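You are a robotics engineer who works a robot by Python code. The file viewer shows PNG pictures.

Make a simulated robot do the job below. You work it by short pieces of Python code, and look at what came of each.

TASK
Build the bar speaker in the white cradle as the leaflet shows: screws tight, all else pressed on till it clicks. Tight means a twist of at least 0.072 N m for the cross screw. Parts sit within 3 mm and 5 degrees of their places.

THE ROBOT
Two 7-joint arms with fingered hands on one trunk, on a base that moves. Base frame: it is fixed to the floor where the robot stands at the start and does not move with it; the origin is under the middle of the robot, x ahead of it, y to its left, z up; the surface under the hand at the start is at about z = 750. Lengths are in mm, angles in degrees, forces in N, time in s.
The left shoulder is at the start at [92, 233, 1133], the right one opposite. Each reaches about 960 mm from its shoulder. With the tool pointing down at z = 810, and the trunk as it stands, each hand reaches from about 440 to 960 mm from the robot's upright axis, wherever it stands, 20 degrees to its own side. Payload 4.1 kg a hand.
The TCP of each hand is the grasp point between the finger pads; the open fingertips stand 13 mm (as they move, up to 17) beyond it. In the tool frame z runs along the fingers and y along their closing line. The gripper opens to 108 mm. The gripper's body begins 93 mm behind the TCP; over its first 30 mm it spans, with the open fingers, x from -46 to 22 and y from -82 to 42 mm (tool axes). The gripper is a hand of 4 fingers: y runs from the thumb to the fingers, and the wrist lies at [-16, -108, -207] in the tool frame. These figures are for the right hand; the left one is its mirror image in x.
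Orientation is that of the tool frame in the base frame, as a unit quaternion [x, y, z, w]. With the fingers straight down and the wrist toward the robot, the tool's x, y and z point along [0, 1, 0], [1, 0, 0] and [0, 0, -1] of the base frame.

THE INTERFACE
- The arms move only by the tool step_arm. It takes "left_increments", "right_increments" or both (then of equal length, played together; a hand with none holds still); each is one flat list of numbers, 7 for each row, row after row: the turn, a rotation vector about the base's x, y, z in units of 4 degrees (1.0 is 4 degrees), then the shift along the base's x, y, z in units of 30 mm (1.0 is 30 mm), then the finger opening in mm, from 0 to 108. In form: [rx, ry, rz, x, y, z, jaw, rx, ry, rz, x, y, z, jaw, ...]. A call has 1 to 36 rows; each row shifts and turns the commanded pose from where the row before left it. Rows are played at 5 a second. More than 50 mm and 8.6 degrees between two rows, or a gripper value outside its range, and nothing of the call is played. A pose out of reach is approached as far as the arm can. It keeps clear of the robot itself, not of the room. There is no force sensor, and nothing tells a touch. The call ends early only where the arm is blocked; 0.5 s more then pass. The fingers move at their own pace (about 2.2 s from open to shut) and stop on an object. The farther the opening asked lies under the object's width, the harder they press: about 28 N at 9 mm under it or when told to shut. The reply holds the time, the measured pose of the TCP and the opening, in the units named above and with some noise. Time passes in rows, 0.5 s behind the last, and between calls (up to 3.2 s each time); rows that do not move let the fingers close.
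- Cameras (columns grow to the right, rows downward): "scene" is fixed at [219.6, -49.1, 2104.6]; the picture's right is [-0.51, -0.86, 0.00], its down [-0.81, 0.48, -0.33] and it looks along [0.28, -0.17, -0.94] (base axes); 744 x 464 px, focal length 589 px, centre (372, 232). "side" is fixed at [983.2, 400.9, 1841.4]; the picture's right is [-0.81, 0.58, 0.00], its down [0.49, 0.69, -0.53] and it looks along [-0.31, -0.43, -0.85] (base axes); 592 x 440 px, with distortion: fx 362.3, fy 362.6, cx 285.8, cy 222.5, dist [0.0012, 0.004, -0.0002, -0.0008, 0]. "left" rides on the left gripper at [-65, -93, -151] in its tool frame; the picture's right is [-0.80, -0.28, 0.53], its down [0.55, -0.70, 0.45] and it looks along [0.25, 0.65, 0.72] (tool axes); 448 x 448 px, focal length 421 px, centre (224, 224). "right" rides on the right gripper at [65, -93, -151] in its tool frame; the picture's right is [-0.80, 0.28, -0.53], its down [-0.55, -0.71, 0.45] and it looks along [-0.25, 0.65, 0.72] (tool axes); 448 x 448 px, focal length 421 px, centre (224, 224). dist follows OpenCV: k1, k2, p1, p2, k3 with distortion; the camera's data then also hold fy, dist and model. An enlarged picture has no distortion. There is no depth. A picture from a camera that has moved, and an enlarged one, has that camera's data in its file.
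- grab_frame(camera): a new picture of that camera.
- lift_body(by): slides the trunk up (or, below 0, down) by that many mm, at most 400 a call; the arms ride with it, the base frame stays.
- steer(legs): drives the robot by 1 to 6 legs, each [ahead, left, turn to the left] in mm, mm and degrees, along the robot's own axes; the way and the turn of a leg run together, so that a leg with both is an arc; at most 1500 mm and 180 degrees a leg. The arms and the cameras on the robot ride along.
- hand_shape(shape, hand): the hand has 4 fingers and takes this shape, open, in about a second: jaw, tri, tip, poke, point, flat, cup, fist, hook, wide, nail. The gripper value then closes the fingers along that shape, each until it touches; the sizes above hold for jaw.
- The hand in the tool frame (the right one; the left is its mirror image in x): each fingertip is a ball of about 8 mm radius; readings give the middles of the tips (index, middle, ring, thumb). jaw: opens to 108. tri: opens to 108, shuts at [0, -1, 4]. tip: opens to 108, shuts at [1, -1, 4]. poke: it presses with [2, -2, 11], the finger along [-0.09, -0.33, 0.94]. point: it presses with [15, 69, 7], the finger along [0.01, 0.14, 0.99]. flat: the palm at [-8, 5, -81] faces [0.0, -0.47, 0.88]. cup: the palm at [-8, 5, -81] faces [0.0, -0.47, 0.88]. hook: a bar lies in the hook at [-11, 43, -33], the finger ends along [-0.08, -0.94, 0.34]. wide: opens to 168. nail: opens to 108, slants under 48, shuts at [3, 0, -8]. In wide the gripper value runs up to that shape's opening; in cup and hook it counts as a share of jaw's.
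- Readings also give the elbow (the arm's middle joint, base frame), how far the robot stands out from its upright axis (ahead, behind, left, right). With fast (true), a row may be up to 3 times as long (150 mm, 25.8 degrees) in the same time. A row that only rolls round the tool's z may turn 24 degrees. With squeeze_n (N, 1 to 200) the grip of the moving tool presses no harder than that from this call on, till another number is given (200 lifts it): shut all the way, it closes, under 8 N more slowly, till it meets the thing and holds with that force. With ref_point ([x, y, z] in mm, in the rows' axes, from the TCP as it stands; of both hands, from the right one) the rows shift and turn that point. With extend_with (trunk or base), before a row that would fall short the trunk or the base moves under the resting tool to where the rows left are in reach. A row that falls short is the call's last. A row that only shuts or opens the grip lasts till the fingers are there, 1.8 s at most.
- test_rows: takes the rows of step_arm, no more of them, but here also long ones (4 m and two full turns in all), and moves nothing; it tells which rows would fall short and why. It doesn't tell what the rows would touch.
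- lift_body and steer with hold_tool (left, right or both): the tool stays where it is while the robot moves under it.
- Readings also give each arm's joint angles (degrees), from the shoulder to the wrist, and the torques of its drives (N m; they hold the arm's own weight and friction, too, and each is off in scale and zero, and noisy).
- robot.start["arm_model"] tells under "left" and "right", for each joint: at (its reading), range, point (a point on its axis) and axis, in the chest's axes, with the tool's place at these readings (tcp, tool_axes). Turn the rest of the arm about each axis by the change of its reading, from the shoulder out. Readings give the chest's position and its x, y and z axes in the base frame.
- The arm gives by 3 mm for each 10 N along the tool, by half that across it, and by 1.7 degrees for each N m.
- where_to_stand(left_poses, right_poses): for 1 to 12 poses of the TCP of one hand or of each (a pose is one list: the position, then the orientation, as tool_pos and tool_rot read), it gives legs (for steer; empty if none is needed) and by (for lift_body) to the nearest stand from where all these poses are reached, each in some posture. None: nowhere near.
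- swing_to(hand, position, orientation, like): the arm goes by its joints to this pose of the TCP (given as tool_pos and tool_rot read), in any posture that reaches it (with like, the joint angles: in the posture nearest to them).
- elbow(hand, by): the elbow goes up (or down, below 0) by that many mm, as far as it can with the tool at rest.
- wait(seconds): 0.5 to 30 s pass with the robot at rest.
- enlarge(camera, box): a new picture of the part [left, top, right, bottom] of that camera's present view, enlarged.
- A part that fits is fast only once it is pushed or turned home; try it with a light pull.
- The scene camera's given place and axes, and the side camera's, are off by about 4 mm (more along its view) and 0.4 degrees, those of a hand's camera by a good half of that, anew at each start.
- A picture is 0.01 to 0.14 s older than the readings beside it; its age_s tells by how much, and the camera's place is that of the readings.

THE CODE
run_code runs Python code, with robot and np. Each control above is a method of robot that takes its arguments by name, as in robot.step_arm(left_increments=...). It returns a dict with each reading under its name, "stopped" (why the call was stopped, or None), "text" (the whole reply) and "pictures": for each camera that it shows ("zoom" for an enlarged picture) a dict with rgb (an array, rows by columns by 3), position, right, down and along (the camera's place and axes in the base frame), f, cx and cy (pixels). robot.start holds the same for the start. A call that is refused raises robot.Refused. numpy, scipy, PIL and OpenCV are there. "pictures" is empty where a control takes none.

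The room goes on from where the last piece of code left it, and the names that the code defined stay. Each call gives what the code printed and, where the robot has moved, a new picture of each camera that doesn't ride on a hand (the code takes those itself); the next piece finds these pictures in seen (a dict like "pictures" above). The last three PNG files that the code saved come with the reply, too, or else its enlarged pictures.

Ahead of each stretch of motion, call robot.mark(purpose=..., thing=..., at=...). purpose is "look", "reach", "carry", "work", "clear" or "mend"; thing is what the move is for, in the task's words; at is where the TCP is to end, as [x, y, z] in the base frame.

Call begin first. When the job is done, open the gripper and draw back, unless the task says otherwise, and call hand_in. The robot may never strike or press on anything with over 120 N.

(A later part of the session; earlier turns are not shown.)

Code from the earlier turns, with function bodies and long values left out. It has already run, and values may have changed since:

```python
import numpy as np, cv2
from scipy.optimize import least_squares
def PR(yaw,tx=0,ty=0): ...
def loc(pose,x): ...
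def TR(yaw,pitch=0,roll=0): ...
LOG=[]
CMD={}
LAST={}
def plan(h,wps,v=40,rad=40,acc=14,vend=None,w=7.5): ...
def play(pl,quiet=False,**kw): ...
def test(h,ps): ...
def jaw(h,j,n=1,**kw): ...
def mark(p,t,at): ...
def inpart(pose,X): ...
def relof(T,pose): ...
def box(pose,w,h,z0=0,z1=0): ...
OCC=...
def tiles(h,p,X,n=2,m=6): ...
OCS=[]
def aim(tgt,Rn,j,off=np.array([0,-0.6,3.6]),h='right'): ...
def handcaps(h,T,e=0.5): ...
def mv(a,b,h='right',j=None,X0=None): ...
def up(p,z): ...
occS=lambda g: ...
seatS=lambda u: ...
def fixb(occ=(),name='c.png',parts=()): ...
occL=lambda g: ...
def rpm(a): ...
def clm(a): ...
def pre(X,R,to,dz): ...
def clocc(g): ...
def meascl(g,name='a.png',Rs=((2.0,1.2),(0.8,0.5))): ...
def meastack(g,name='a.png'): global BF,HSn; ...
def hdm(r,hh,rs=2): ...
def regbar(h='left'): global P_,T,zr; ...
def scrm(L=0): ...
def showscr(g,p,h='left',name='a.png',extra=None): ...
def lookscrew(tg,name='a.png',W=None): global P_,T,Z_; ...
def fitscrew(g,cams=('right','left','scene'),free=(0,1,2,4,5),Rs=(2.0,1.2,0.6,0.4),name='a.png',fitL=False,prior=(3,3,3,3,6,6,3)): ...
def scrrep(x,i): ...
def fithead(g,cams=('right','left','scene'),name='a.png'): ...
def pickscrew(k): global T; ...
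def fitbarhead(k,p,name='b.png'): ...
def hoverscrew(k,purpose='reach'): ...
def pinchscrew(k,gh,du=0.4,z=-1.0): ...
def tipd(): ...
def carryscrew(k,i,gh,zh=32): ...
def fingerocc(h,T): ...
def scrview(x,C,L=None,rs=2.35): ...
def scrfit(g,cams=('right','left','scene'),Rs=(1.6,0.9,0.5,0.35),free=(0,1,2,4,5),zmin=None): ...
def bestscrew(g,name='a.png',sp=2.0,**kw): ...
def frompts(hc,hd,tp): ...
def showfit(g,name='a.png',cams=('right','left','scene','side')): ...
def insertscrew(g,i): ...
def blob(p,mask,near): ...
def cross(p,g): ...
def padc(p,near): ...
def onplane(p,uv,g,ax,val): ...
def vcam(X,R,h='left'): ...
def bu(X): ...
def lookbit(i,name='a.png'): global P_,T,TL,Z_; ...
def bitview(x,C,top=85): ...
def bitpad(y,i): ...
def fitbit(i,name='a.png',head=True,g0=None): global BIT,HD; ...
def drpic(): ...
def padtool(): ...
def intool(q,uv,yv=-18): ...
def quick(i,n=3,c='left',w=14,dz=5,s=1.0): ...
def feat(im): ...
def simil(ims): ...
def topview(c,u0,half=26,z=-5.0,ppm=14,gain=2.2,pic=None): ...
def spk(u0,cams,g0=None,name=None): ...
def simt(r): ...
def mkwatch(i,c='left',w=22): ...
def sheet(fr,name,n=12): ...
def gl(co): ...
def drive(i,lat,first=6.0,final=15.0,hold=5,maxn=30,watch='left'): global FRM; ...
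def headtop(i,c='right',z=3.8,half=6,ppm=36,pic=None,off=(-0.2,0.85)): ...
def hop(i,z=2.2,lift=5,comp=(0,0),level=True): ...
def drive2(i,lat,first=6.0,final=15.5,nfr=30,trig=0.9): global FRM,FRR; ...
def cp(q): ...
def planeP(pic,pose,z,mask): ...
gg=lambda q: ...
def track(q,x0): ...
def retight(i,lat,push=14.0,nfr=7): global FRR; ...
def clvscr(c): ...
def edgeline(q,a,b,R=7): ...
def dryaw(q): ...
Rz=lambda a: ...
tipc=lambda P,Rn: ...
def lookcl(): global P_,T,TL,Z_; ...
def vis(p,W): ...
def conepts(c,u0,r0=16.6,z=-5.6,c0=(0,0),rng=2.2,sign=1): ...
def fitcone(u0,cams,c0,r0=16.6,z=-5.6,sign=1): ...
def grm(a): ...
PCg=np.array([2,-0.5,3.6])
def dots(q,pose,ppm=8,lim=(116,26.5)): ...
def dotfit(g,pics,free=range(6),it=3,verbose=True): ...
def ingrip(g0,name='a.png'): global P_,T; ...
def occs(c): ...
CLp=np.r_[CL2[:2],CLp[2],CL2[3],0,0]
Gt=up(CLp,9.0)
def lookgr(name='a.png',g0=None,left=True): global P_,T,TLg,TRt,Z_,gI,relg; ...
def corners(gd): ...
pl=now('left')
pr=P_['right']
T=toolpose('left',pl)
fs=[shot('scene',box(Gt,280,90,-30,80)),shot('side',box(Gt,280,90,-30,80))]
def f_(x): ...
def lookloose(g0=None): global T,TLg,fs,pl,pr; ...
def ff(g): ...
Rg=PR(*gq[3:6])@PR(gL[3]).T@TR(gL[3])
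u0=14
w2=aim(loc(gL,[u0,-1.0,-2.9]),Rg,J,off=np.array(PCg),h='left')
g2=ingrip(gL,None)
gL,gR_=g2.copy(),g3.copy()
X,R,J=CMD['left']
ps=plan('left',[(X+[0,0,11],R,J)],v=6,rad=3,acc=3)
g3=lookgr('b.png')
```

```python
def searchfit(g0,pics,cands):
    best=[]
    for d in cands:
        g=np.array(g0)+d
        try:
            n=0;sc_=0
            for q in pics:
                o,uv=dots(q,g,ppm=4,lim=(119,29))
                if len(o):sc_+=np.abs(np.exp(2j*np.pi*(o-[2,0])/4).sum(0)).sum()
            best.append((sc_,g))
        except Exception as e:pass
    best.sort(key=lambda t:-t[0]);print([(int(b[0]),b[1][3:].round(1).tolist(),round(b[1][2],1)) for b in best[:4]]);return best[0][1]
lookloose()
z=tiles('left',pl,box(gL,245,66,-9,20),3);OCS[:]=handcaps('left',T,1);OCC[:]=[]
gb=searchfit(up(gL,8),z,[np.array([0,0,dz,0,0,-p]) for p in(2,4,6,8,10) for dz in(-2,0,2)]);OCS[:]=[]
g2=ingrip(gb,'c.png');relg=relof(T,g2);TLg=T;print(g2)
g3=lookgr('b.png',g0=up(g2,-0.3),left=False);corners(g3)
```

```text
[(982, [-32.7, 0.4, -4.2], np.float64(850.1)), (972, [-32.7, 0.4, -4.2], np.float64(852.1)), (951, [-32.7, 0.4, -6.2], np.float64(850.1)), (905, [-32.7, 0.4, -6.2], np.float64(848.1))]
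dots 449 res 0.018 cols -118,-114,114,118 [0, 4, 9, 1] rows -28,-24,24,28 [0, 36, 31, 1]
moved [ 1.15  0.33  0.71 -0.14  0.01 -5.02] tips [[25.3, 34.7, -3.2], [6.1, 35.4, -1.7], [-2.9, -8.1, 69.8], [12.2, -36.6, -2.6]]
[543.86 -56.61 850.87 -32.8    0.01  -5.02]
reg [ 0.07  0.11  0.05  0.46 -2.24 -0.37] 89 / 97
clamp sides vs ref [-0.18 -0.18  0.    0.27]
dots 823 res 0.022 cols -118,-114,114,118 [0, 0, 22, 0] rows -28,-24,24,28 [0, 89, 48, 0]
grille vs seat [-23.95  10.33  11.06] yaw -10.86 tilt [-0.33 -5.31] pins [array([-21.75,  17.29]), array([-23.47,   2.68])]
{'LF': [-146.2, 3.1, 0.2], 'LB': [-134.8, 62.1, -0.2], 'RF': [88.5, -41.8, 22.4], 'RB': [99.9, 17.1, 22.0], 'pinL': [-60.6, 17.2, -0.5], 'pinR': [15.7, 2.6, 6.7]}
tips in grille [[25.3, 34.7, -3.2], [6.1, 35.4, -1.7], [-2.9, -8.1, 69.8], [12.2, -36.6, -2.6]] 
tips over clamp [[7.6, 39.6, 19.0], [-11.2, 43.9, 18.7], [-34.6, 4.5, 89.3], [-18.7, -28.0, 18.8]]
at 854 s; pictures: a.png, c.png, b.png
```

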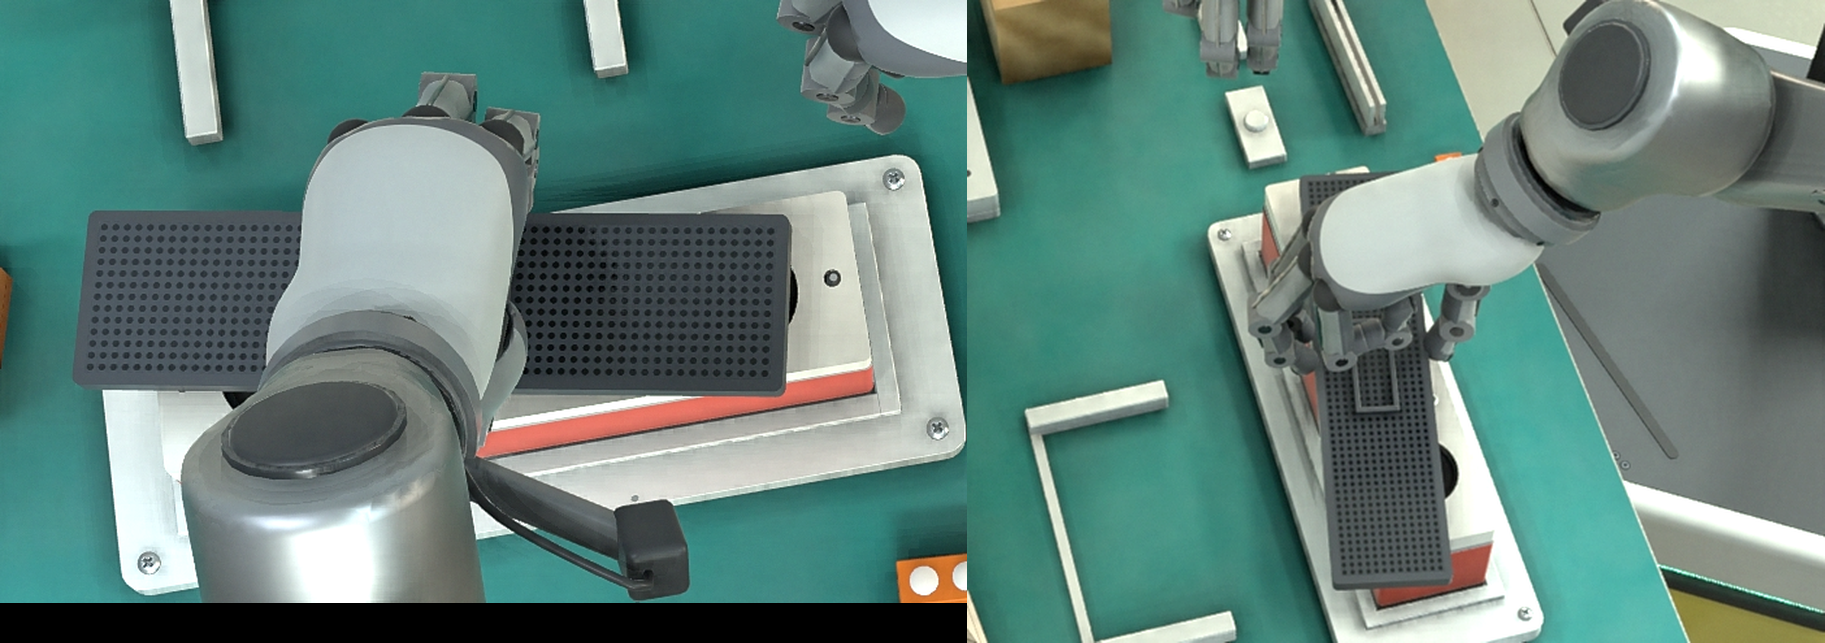

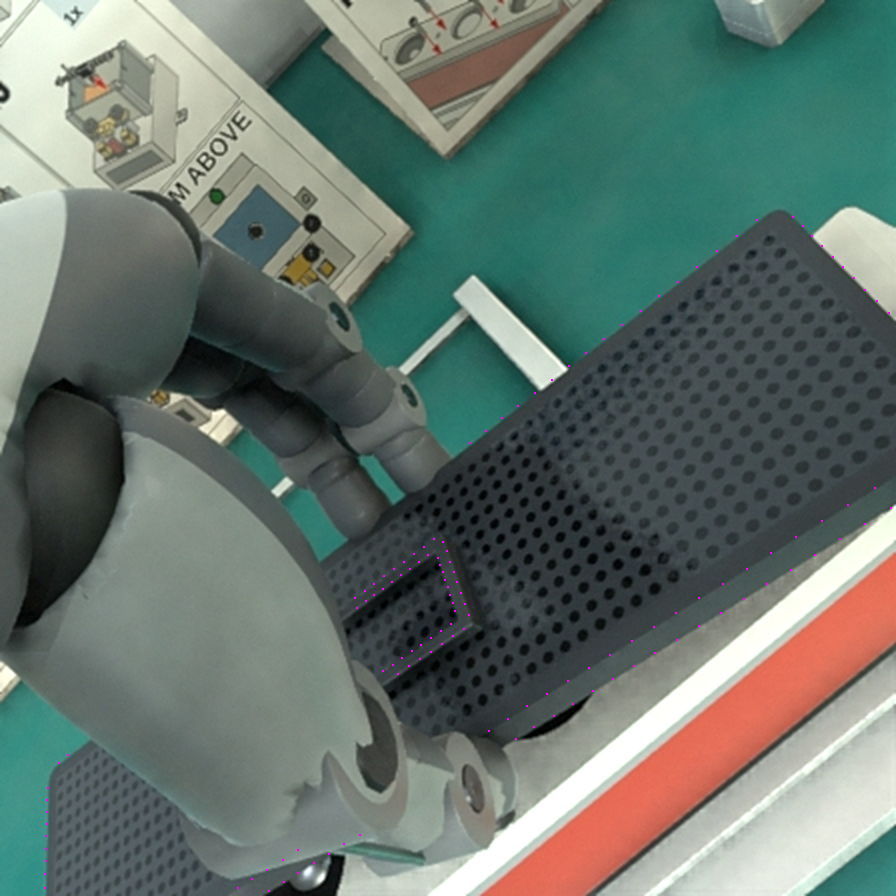

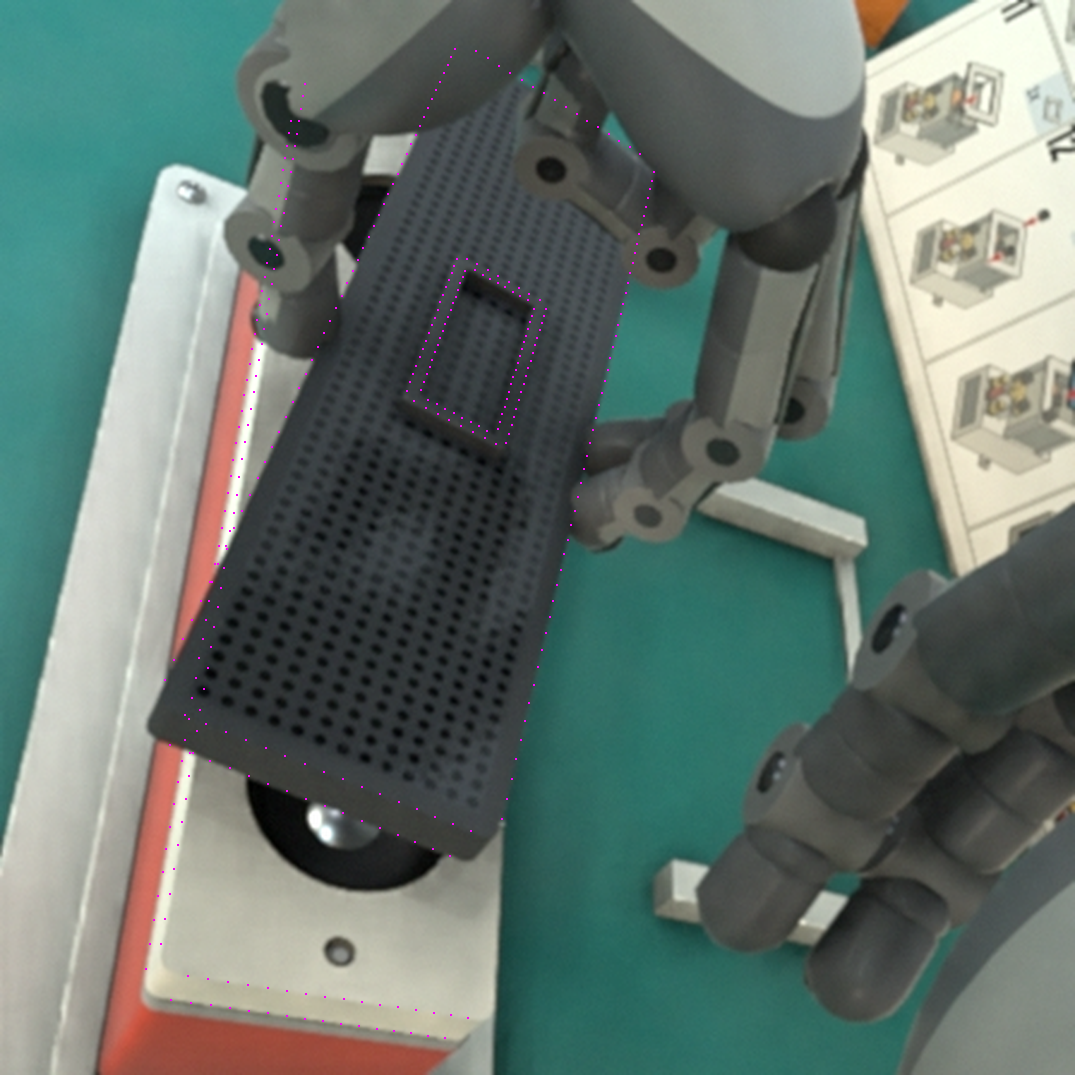

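```python
g_a=g3.copy();b1=g_a.copy();b1[2]=Gt[2]+14;b1[4:]=0;b1[:2]+=0.15*(Gt[:2]-g_a[:2]);b1[3]+=0.15*(Gt[3]-g_a[3])
X0=TLg[0]+(g3[:3]-g2[:3])
w1=mv(g_a,b1,'left',X0=X0);w2=mv(g_a,up(Gt,13),'left',X0=X0)
ps=plan('left',[w1,w2],v=7,rad=4,acc=3,w=1.6);print(len(ps),test('left',ps))
mark('mend','grille',ps[-1][0])
r=play({'left':ps})
g3=lookgr('b.png');corners(g3)
```

```text
20 every row is in reach
left fingertips at the last pose, as now bent (base frame): [[548.0, -111.0, 850.0], [555.0, -93.0, 852.0], [519.0, -69.0, 923.0], [487.0, -72.0, 850.0]]
left t 857.8 pos [520.  -89.3 854.7] ypr [-21.68  -1.93   6.73] err [-0.24  0.49  0.83] w 54.4
   tips [[-9.5, 35.1, 3.8], [9.2, 34.7, 4.4], [26.5, -6.5, -59.1], [2.6, -34.8, 3.2]] q [81.7, 68.3, -106.3, 134.5, 25.9, -62.8, 93.4] chest 1136.5
in grip moved [ 1.28  0.62 -0.38  0.46] [0.5  0.58]
reg [ 0.06  0.1   0.06  0.5  -2.22 -0.4 ] 78 / 84
clamp sides vs ref [-0.18 -0.21  0.    0.27]
dots 33 res 0.087 cols -118,-114,114,118 [0, 0, 0, 0] rows -28,-24,24,28 [3, 0, 1, 0]
grille vs seat [-2.04 -0.8  12.03] yaw -0.54 tilt [0.8 2. ] pins [array([-2.54, -0.23]), array([-2.59, -0.95])]
{'LF': [-122.6, -29.6, 15.8], 'LB': [-122.0, 30.4, 16.6], 'RF': [117.3, -31.8, 7.4], 'RB': [117.9, 28.2, 8.3], 'pinL': [-41.6, -0.2, 5.4], 'pinR': [36.3, -0.9, 2.7]}
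tips in grille [[23.8, 35.3, -2.1], [5.1, 34.9, -0.8], [-5.5, -7.9, 63.1], [11.9, -34.6, -2.0]] 
tips over clamp [[22.0, 34.3, 18.6], [3.4, 34.0, 20.5], [-5.4, -9.6, 84.2], [9.5, -35.5, 18.1]]
at 858 s; pictures: scene, side, b.png
```

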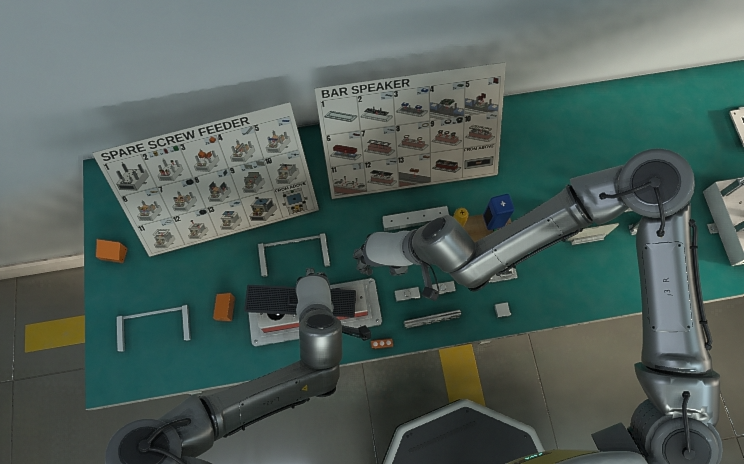

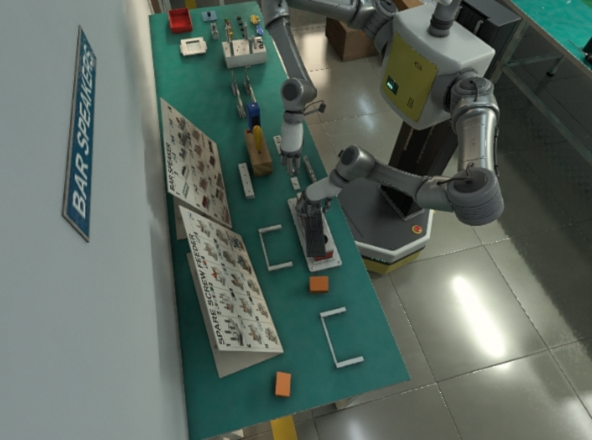

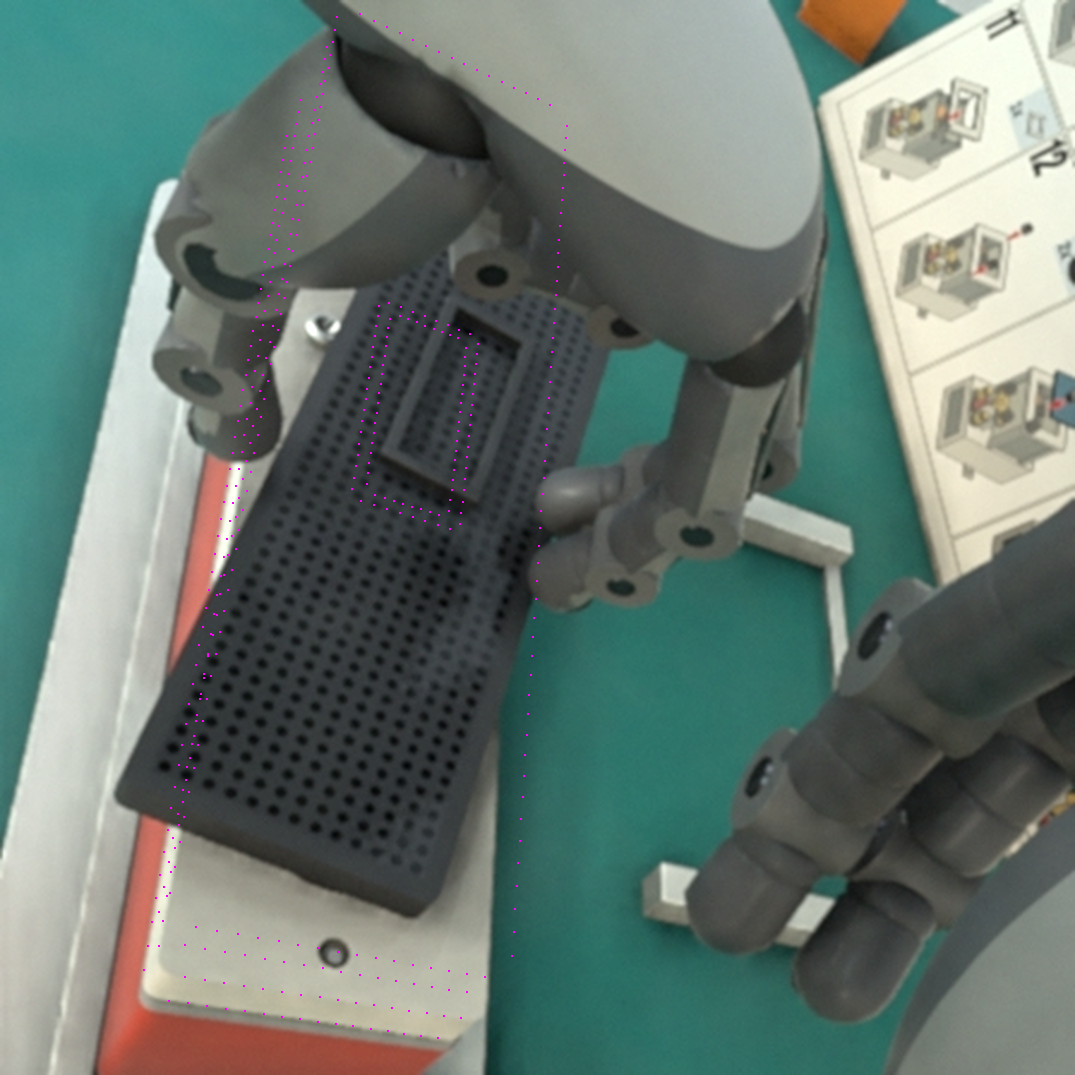

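```python
lookloose()
z=tiles('left',pl,box(gL,245,66,-9,20),3);OCS[:]=handcaps('left',T,1);OCC[:]=[]
gb=searchfit(gL,z,[np.array([0,0,0,y,0,p]) for p in(-2,0,2) for y in(-3,-1.5,0)]);OCS[:]=[]
sc,sd=fs;print(gb)
```

```text
[(758, [-34.2, 0.4, 1.8], np.float64(842.1)), (719, [-32.7, 0.4, 1.8], np.float64(842.1)), (717, [-32.7, 0.4, 3.8], np.float64(842.1)), (711, [-34.2, 0.4, -0.2], np.float64(842.1))]
[544.18 -55.52 842.08 -34.15   0.41   1.81]
at 858 s; pictures: a.png, b.png
```

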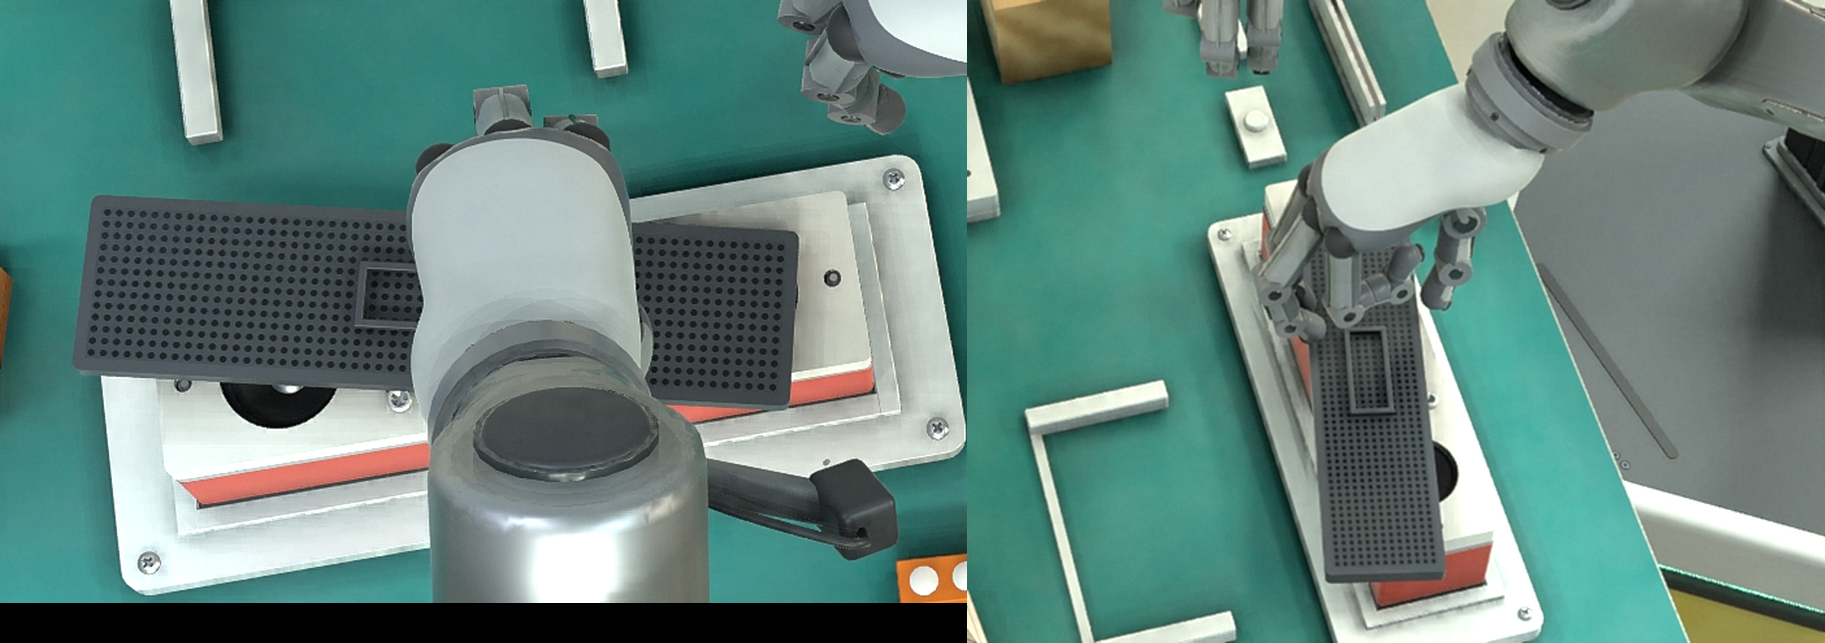

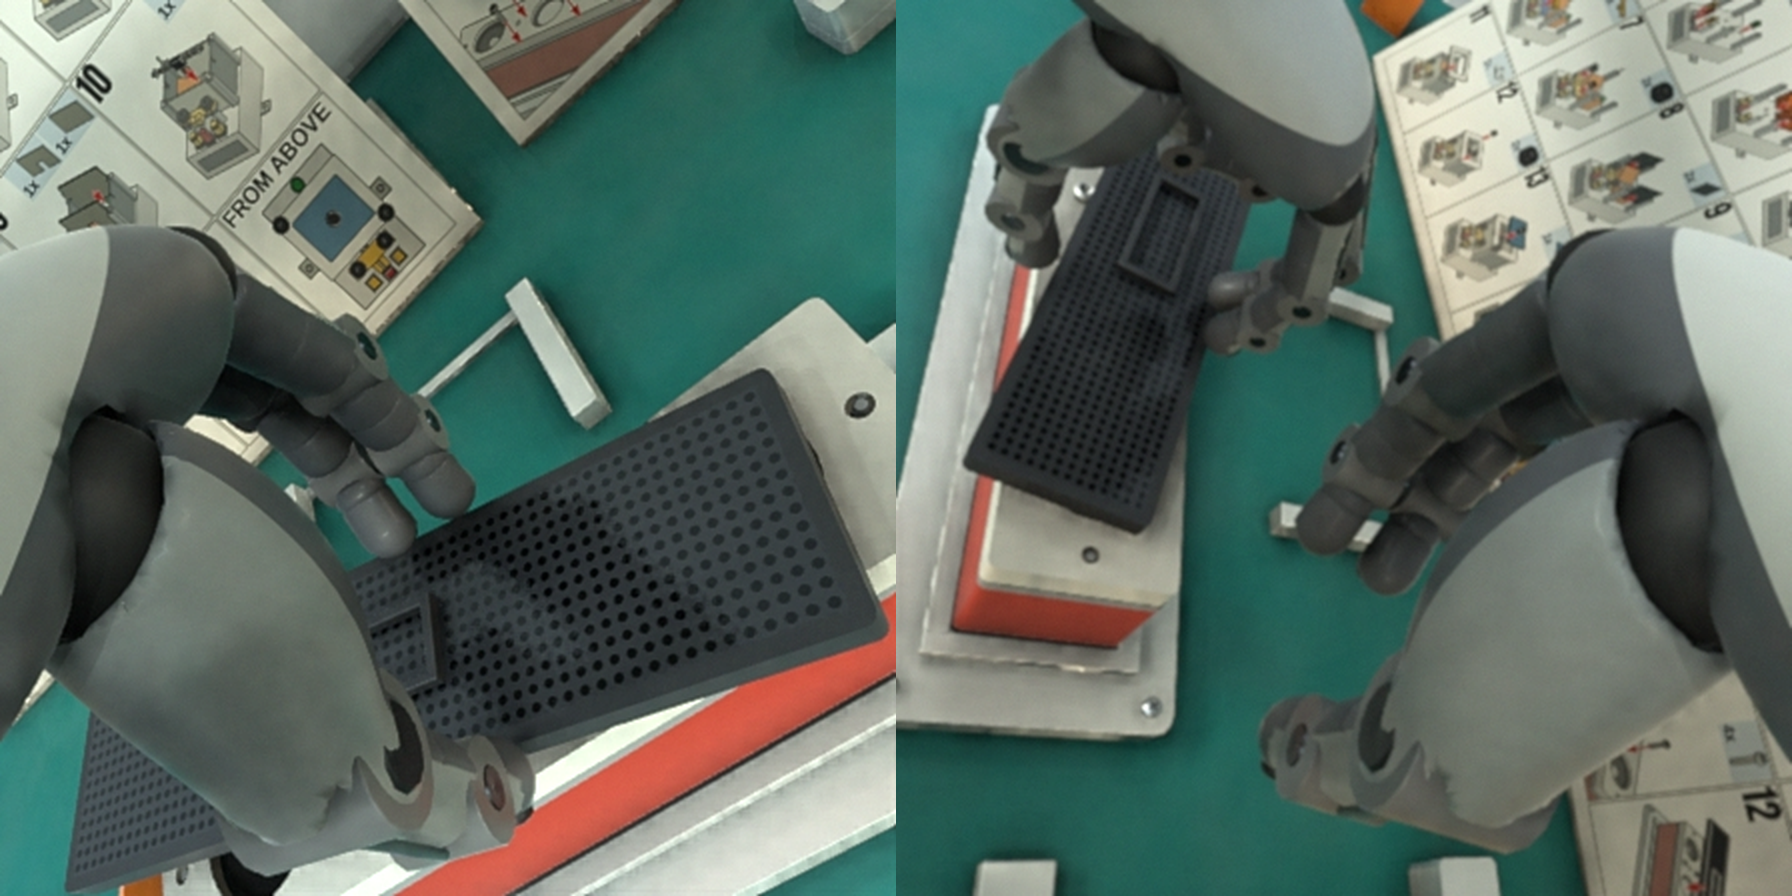

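```python
o=[(sc,(91/1.3,195/1.3),(-120,30,0)),(sc,(73/1.3,369/1.3),(-120,-30,0)),(sc,(800/1.3,231/1.3),(120,30,0)),(sc,(790/1.3,405/1.3),(120,-30,0)),
   (pl,(768/2,365/2),(120,30,0)),(pl,(892/2,630/2),(120,-30,0)),(pr,((962-896)/2,463/2),(120,-30,0)),(pr,((1145-896)/2,528/2),(120,30,0)),
   (sd,((1326-967)/1.45,577/1.45),(-120,30,0)),(sd,((1445-967)/1.45,574/1.45),(-120,-30,0))]
s_=least_squares(ff,gR_);g1=s_.x;print(inpart(Gt,g1[:3]).round(1),(g1[3]-Gt[3]).round(1),g1[4:].round(1),s_.fun.round(1))
g2=ingrip(g1,'a.png');print(inpart(Gt,g2[:3]).round(1),(g2[3]-Gt[3]).round(1),g2[4:].round(1))
relg=relof(T,g2);TLg=T
g3=lookgr('b.png',g0=up(g2,-0.3),left=False);corners(g3)
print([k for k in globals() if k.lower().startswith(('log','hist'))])
```

```text
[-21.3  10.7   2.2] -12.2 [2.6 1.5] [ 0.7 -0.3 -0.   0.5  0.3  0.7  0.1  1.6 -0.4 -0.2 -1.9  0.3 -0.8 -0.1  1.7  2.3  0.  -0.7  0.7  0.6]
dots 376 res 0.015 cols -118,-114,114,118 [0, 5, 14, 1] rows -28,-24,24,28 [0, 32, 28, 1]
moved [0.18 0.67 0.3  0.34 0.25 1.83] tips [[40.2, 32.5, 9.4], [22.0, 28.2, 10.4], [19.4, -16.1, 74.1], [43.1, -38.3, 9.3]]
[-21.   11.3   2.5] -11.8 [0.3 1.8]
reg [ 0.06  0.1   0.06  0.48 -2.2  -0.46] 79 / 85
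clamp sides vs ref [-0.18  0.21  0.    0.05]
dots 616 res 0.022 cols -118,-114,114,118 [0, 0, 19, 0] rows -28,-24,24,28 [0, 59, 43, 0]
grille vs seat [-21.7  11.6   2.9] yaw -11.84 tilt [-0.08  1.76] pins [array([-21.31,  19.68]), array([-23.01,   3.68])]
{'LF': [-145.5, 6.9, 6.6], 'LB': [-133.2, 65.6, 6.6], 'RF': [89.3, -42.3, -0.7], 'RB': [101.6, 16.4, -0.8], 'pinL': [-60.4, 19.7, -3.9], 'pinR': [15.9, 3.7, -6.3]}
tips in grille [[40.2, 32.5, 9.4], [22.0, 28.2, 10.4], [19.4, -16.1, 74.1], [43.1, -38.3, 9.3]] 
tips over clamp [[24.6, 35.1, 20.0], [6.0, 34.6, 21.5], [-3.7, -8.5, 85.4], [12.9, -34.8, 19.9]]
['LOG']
at 858 s; pictures: a.png, b.png
```

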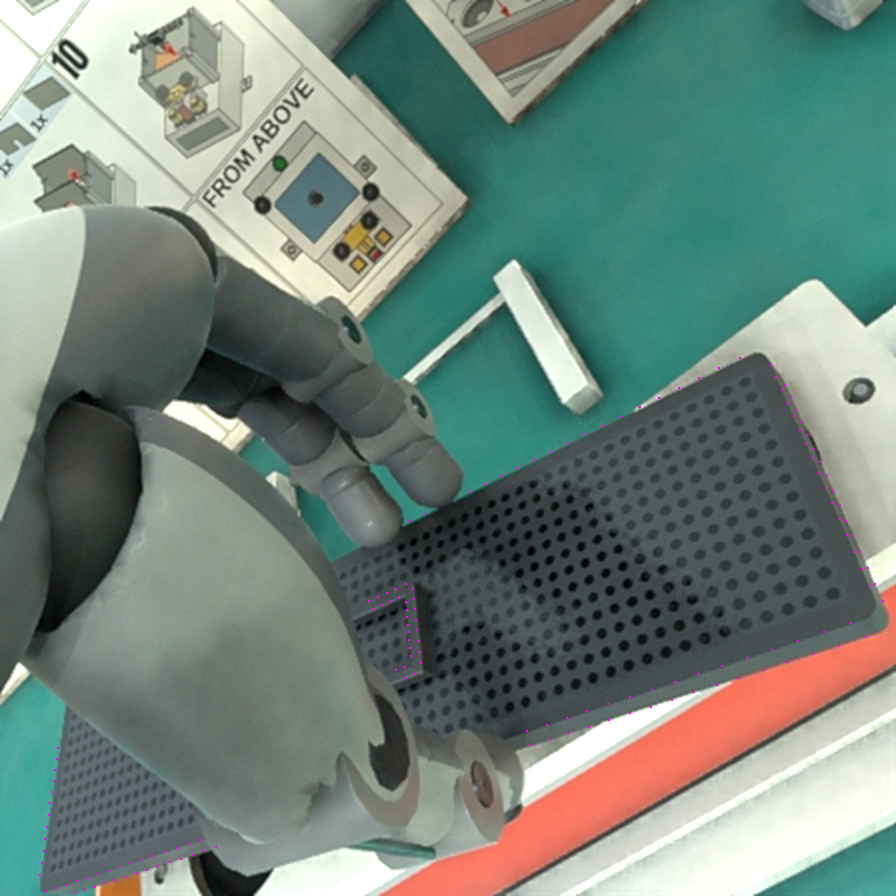

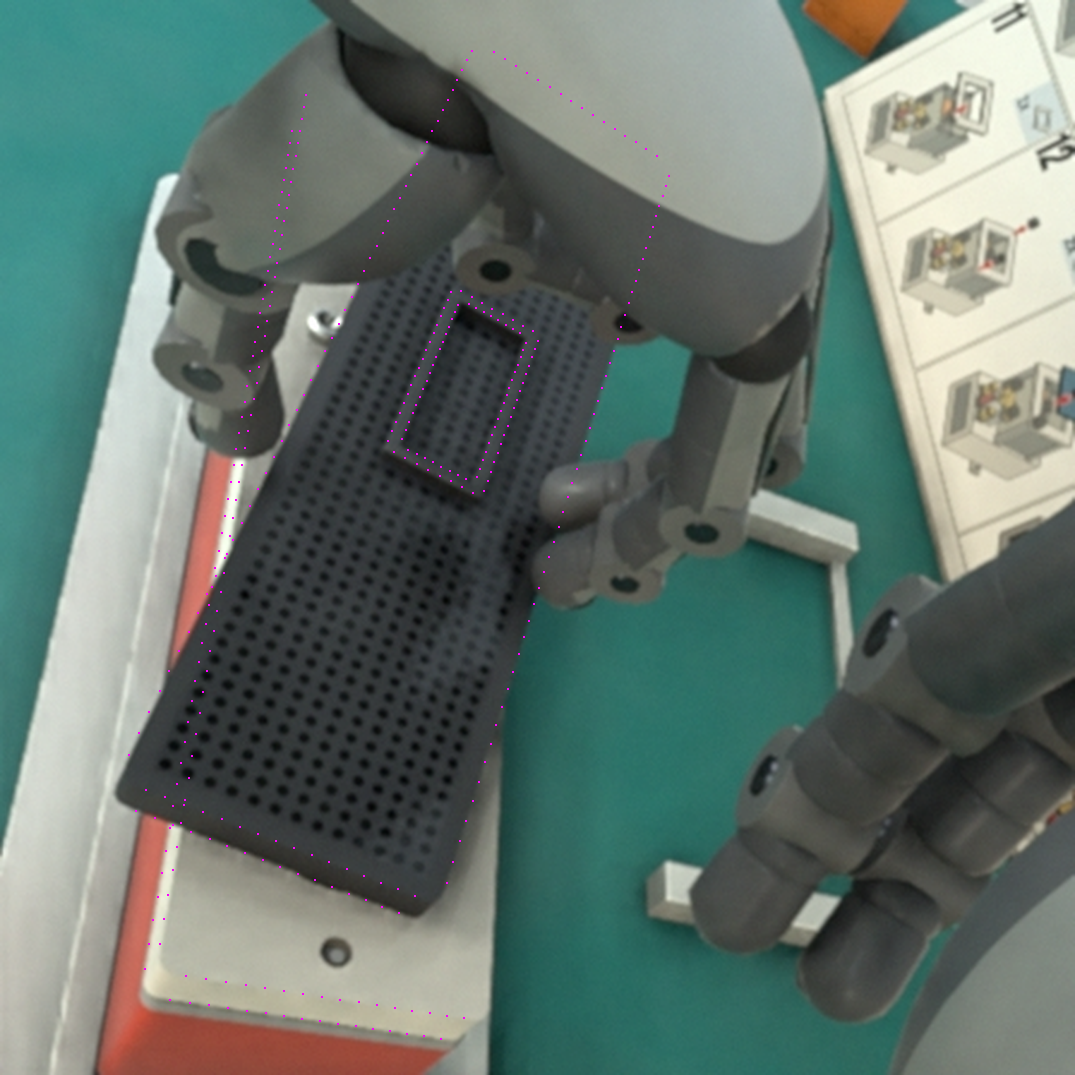

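```python
print(type(LOG),len(LOG),type(LOG[-1]))
for e in LOG[-34:]:
    r_=e if isinstance(e,dict) else [x for x in e if isinstance(x,dict) and 't' in x][0]
    print(round(r_['t'],1),np.round(r_['left_tool_pos'],1),r_['left_gripper_width'],[r_['left_fingertips'][i] for i in(0,1,3)])
print(type(LOG[-1]), (LOG[-1].keys() if isinstance(LOG[-1],dict) else [type(x) for x in LOG[-1]]))
```

```text
<class 'list'> 431 <class 'dict'>
787.9 [513.5  81.1 870.6] 16.3 [[-1.4, 16.0, 4.6], [9.1, -3.8, -51.1], [0.1, -17.0, 3.9]]
789.5 [513.5  81.1 870.4] 16.3 [[-1.4, 16.0, 4.6], [9.1, -3.8, -51.1], [0.1, -17.0, 3.9]]
791.0 [512.3  79.8 871. ] 16.3 [[-1.4, 16.0, 4.6], [9.1, -3.8, -51.1], [0.1, -17.0, 3.9]]
792.7 [511.8  79.7 871.3] 16.3 [[-1.4, 16.0, 4.6], [9.1, -3.8, -51.1], [0.1, -17.0, 3.9]]
796.2 [512.4  79.9 871.5] 16.3 [[-1.4, 16.0, 4.6], [9.1, -3.8, -51.1], [0.1, -17.0, 3.9]]
797.7 [510.1  80.  871.7] 16.3 [[-1.4, 16.0, 4.6], [9.1, -3.8, -51.1], [0.1, -17.0, 3.9]]
799.4 [513.7  80.5 871. ] 16.3 [[-1.4, 16.0, 4.6], [9.1, -3.8, -51.1], [0.1, -17.0, 3.9]]
800.7 [513.6  80.5 870.9] 16.3 [[-1.4, 16.0, 4.6], [9.1, -3.8, -51.1], [0.1, -17.0, 3.9]]
806.0 [511.   81.2 870.8] 16.3 [[-1.4, 16.0, 4.6], [9.1, -3.8, -51.1], [0.1, -17.0, 3.9]]
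807.6 [513.6  80.8 870.7] 16.3 [[-1.4, 16.0, 4.6], [9.1, -3.8, -51.1], [0.1, -17.0, 3.9]]
809.3 [513.8  81.  870.6] 16.3 [[-1.4, 16.0, 4.6], [9.1, -3.8, -51.1], [0.1, -17.0, 3.9]]
810.8 [512.2  80.5 870.4] 16.3 [[-1.4, 16.0, 4.6], [9.1, -3.8, -51.1], [0.1, -17.0, 3.9]]
812.8 [513.   81.4 870.6] 16.3 [[-1.4, 16.0, 4.6], [9.1, -3.8, -51.1], [0.1, -17.0, 3.9]]
816.9 [512.5  80.2 869.3] 16.3 [[-1.4, 16.0, 4.6], [9.1, -3.8, -51.1], [0.1, -17.0, 3.9]]
819.1 [512.5  80.2 869.2] 16.3 [[-1.4, 16.0, 4.6], [9.1, -3.8, -51.1], [0.1, -17.0, 3.9]]
823.8 [513.8  80.7 870.3] 16.3 [[-1.4, 16.0, 4.6], [9.1, -3.8, -51.1], [0.1, -17.0, 3.9]]
824.7 [513.8  80.6 870.4] 103.2 [[-8.2, 60.4, 3.4], [10.4, 57.6, 3.7], [6.9, -61.0, 2.3]]
827.8 [ 674.4 -104.2  785.7] 76.2 [[-8.8, 43.0, 4.6], [8.9, 43.2, 4.0], [5.1, -45.3, 3.2]]
828.9 [ 672.6 -103.7  773.6] 65.4 [[-8.9, 39.5, 3.6], [8.9, 40.2, 3.7], [3.9, -40.3, 2.4]]
830.7 [ 670.9 -104.6  770.6] 54.7 [[-10.2, 35.0, 4.6], [10.3, 35.5, 3.3], [3.5, -36.3, 3.6]]
831.8 [ 671.8 -105.   805.1] 54.7 [[-10.2, 35.0, 4.6], [10.3, 35.5, 3.3], [3.7, -36.2, 2.5]]
834.3 [524.6 -79.5 856.3] 54.9 [[-9.0, 34.8, 3.7], [8.8, 34.3, 4.4], [3.7, -36.2, 2.5]]
835.2 [524.9 -79.8 849.8] 54.9 [[-9.0, 34.8, 3.7], [8.8, 34.3, 4.4], [3.7, -36.2, 2.5]]
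836.7 [524.6 -79.2 839.2] 54.9 [[-9.0, 34.8, 3.7], [8.8, 34.3, 4.4], [3.7, -36.2, 2.5]]
837.8 [525.1 -81.2 841.7] 50.1 [[-9.5, 31.6, 5.7], [8.9, 32.6, 4.6], [2.7, -35.1, 2.9]]
839.1 [524.5 -82.5 839.8] 45.5 [[-8.9, 28.0, 3.0], [9.3, 30.5, 4.8], [1.8, -27.9, 1.4]]
841.3 [523.9 -80.  845. ] 31.4 [[-8.7, 23.5, 4.0], [8.1, 22.7, 2.6], [0.5, -20.2, 2.3]]
844.1 [524.1 -80.1 845. ] 51.4 [[-9.2, 34.8, 3.7], [8.8, 34.5, 4.9], [2.7, -34.1, 2.9]]
846.2 [523.6 -81.3 841.8] 66.4 [[-9.8, 41.2, 4.0], [8.9, 41.3, 4.7], [4.2, -41.0, 2.5]]
849.1 [531.4 -76.8 850.2] 67.6 [[-9.8, 41.2, 4.0], [9.4, 41.0, 4.9], [4.2, -41.0, 2.5]]
851.2 [536.6 -70.6 842.8] 67.7 [[-9.8, 41.2, 4.0], [9.4, 41.0, 4.9], [3.6, -41.9, 2.4]]
852.5 [536.4 -70.6 842.9] 55.5 [[-10.3, 34.8, 4.7], [9.1, 35.1, 3.9], [3.9, -37.5, 3.1]]
853.6 [536.5 -70.6 852.7] 54.6 [[-10.1, 33.6, 4.5], [9.1, 34.5, 5.2], [3.9, -37.5, 3.1]]
857.8 [520.  -89.3 854.7] 54.4 [[-9.5, 35.1, 3.8], [9.2, 34.7, 4.4], [2.6, -34.8, 3.2]]
<class 'dict'> dict_keys(['stopped', 't', 'left_tool_pos', 'left_tool_rot', 'left_gripper_width', 'left_shape', 'left_fingertips', 'left_joint angles', 'left_joint torques', 'left_elbow', 'right_tool_pos', 'right_tool_rot', 'right_gripper_width', 'right_shape', 'right_fingertips', 'right_joint angles', 'right_joint torques', 'right_elbow', "left joints allow a turn about the tool's z of", 'trunk travel left (down, up)', 'robot x, y, heading', 'stands out', 'chest position', 'chest axes'])
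at 858 s; pictures: none, as the robot has not moved
```

```python
gL,gR_=g2.copy(),g3.copy()
gq=gL.copy();gq[4]+=0.8
Rg=PR(*gq[3:6])@PR(gL[3]).T@TR(gL[3])
u0=1.5
X,R,J=CMD['left']
w3=aim(loc(gL,[u0,-0.6,-2.7]),Rg,70,off=np.array(PCg),h='left')
w2=aim(loc(gL,[u0+3,-0.6,9]),Rg,70,off=np.array(PCg),h='left')
w1=(X+[0,0,3]+0.2*(w2[0]-X)*[1,1,0],R,62)
ps=plan('left',[w1,w2,w3],v=9,rad=6,acc=4,w=2.5)
print(len(ps),test('left',ps))
tp=np.array(LAST['left_fingertips'])
for Xp,Rp,Jp in ps:
    d=(Jp-55)/2;t_=tp[[0,1,3]]+np.array([[0,d,0],[0,d,0],[0,-d,0]])
    Rw=Rp@CMD['left'][1].T@T[1];W=t_@Rw.T+Xp+(T[0]-CMD['left'][0]);tg=inpart(gL,W)
    print(round(Jp,1),tg.round(1).tolist(),inpart(CLp,loc(gR_,tg[2])).round(1))
```

```text
20 every row is in reach
left fingertips at the last pose, as now bent (base frame): [[567.0, -89.0, 840.0], [577.0, -74.0, 841.0], [550.0, -37.0, 904.0], [515.0, -40.0, 840.0]]
58.9 [[36.2, 34.8, 10.9], [18.0, 30.5, 11.9], [39.9, -39.8, 10.8]] [  9.5 -35.6  21.5]
62.3 [[32.4, 36.9, 11.9], [14.2, 32.7, 12.8], [36.2, -41.1, 11.7]] [  5.7 -36.1  22.5]
62.7 [[31.3, 37.3, 11.9], [13.1, 33.3, 12.7], [34.3, -41.2, 11.7]] [  3.8 -35.8  22.6]
63.2 [[30.3, 37.7, 11.8], [12.0, 34.0, 12.5], [32.3, -41.3, 11.6]] [  1.8 -35.5  22.5]
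63.7 [[29.2, 38.1, 11.6], [10.9, 34.6, 12.2], [30.4, -41.4, 11.4]] [ -0.2 -35.2  22.4]
64.2 [[28.2, 38.5, 11.4], [9.8, 35.2, 12.0], [28.4, -41.6, 11.2]] [ -2.1 -34.9  22.3]
64.7 [[27.1, 38.8, 11.2], [8.7, 35.8, 11.7], [26.4, -41.7, 11.0]] [ -4.1 -34.6  22.2]
65.2 [[26.1, 39.2, 11.0], [7.6, 36.4, 11.4], [24.4, -41.8, 10.8]] [ -6.1 -34.3  22. ]
65.6 [[25.1, 39.6, 10.9], [6.5, 37.0, 11.1], [22.3, -41.8, 10.6]] [ -8.1 -34.   21.9]
66.1 [[24.1, 39.9, 10.7], [5.5, 37.6, 10.9], [20.3, -41.9, 10.4]] [-10.1 -33.7  21.8]
66.6 [[23.0, 40.3, 10.5], [4.4, 38.2, 10.6], [18.3, -42.0, 10.3]] [-12.1 -33.3  21.6]
67.1 [[22.0, 40.6, 10.4], [3.4, 38.8, 10.3], [16.3, -42.1, 10.1]] [-14.1 -33.   21.5]
67.6 [[21.0, 40.9, 10.2], [2.4, 39.3, 10.1], [14.2, -42.2, 9.9]] [-16.1 -32.6  21.4]
68.1 [[20.0, 41.3, 10.0], [1.3, 39.9, 9.8], [12.2, -42.2, 9.7]] [-18.1 -32.3  21.2]
68.5 [[19.0, 41.6, 9.8], [0.4, 40.4, 9.5], [10.2, -42.3, 9.4]] [-20.1 -31.9  21. ]
69.0 [[18.2, 41.8, 9.4], [-0.4, 41.0, 9.0], [8.3, -42.4, 9.0]] [-22.  -31.6  20.7]
69.5 [[17.6, 42.1, 8.9], [-1.1, 41.5, 8.4], [6.6, -42.5, 8.4]] [-23.7 -31.3  20.1]
70.0 [[17.1, 42.3, 8.2], [-1.6, 41.9, 7.6], [5.1, -42.6, 7.6]] [-25.3 -31.1  19.4]
70.0 [[14.0, 42.5, 1.5], [-4.7, 42.1, 0.9], [1.9, -42.4, 0.9]] [-28.5 -30.3  12.8]
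70.0 [[13.0, 42.5, -2.3], [-5.7, 42.1, -2.9], [0.9, -42.4, -2.9]] [-29.6 -30.1   9.1]
at 858 s; pictures: scene, side
```

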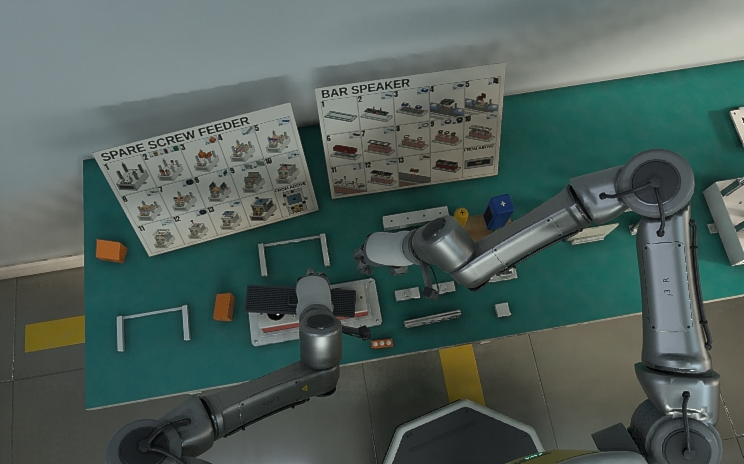

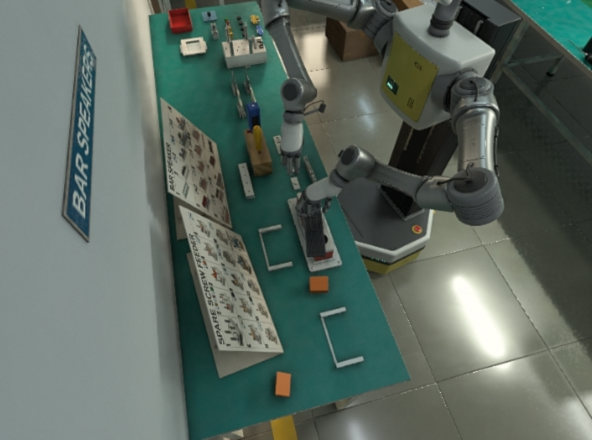

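```python
u0=0
w3=aim(loc(gL,[u0,-0.6,-2.4]),Rg,69,off=np.array(PCg),h='left')
w2=aim(loc(gL,[u0+3,-0.6,9]),Rg,69,off=np.array(PCg),h='left')
w1=(X+[0,0,3]+0.2*(w2[0]-X)*[1,1,0],R,63)
ps=plan('left',[w1,w2,w3],v=9,rad=6,acc=4,w=5)
print(len(ps),test('left',ps))
mark('mend','grille',ps[-1][0])
r=play({'left':ps})
g2=ingrip(gL,None);relg=relof(T,g2);TLg=T
g3=lookgr('b.png',g0=gR_,left=False);corners(g3)
```

```text
16 every row is in reach
left fingertips at the last pose, as now bent (base frame): [[568.0, -88.0, 840.0], [578.0, -73.0, 841.0], [551.0, -36.0, 903.0], [516.0, -39.0, 840.0]]
left t 861.4 pos [543.7 -61.3 843.6] ypr [-33.71  -1.07   1.76] err [-0.15 -0.23  0.44] w 68.3
   tips [[-10.3, 41.9, 4.6], [9.0, 41.8, 3.9], [26.5, -6.5, -59.1], [3.5, -42.2, 3.5]] q [80.6, 74.8, -108.1, 127.2, 27.8, -39.4, 79.0] chest 1137.2
dots 437 res 0.012 cols -118,-114,114,118 [0, 4, 4, 1] rows -28,-24,24,28 [0, 38, 41, 1]
moved [-0.86  0.56  1.21 -0.1   0.22  1.84] tips [[12.7, 42.1, -3.7], [-6.6, 41.9, -3.0], [-24.0, -7.3, 59.3], [-0.9, -42.0, -3.8]]
reg [ 0.08  0.11  0.04  0.52 -2.26 -0.34] 94 / 96
clamp sides vs ref [-0.15 -0.15  0.    0.25]
dots 787 res 0.018 cols -118,-114,114,118 [0, 0, 19, 0] rows -28,-24,24,28 [0, 84, 58, 0]
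grille vs seat [-21.63  11.67   3.07] yaw -11.85 tilt [-0.13  1.78] pins [array([-21.24,  19.74]), array([-22.94,   3.73])]
{'LF': [-145.4, 7.0, 6.9], 'LB': [-133.1, 65.7, 6.7], 'RF': [89.3, -42.3, -0.6], 'RB': [101.6, 16.4, -0.7], 'pinL': [-60.3, 19.7, -3.7], 'pinR': [16.0, 3.7, -6.1]}
tips in grille [[12.7, 42.1, -3.7], [-6.6, 41.9, -3.0], [-24.0, -7.3, 59.3], [-0.9, -42.0, -3.8]] 
tips over clamp [[-0.6, 50.3, 7.9], [-19.5, 54.1, 9.2], [-44.8, 9.2, 72.1], [-31.2, -29.3, 8.4]]
at 861 s; pictures: scene, side, b.png
```

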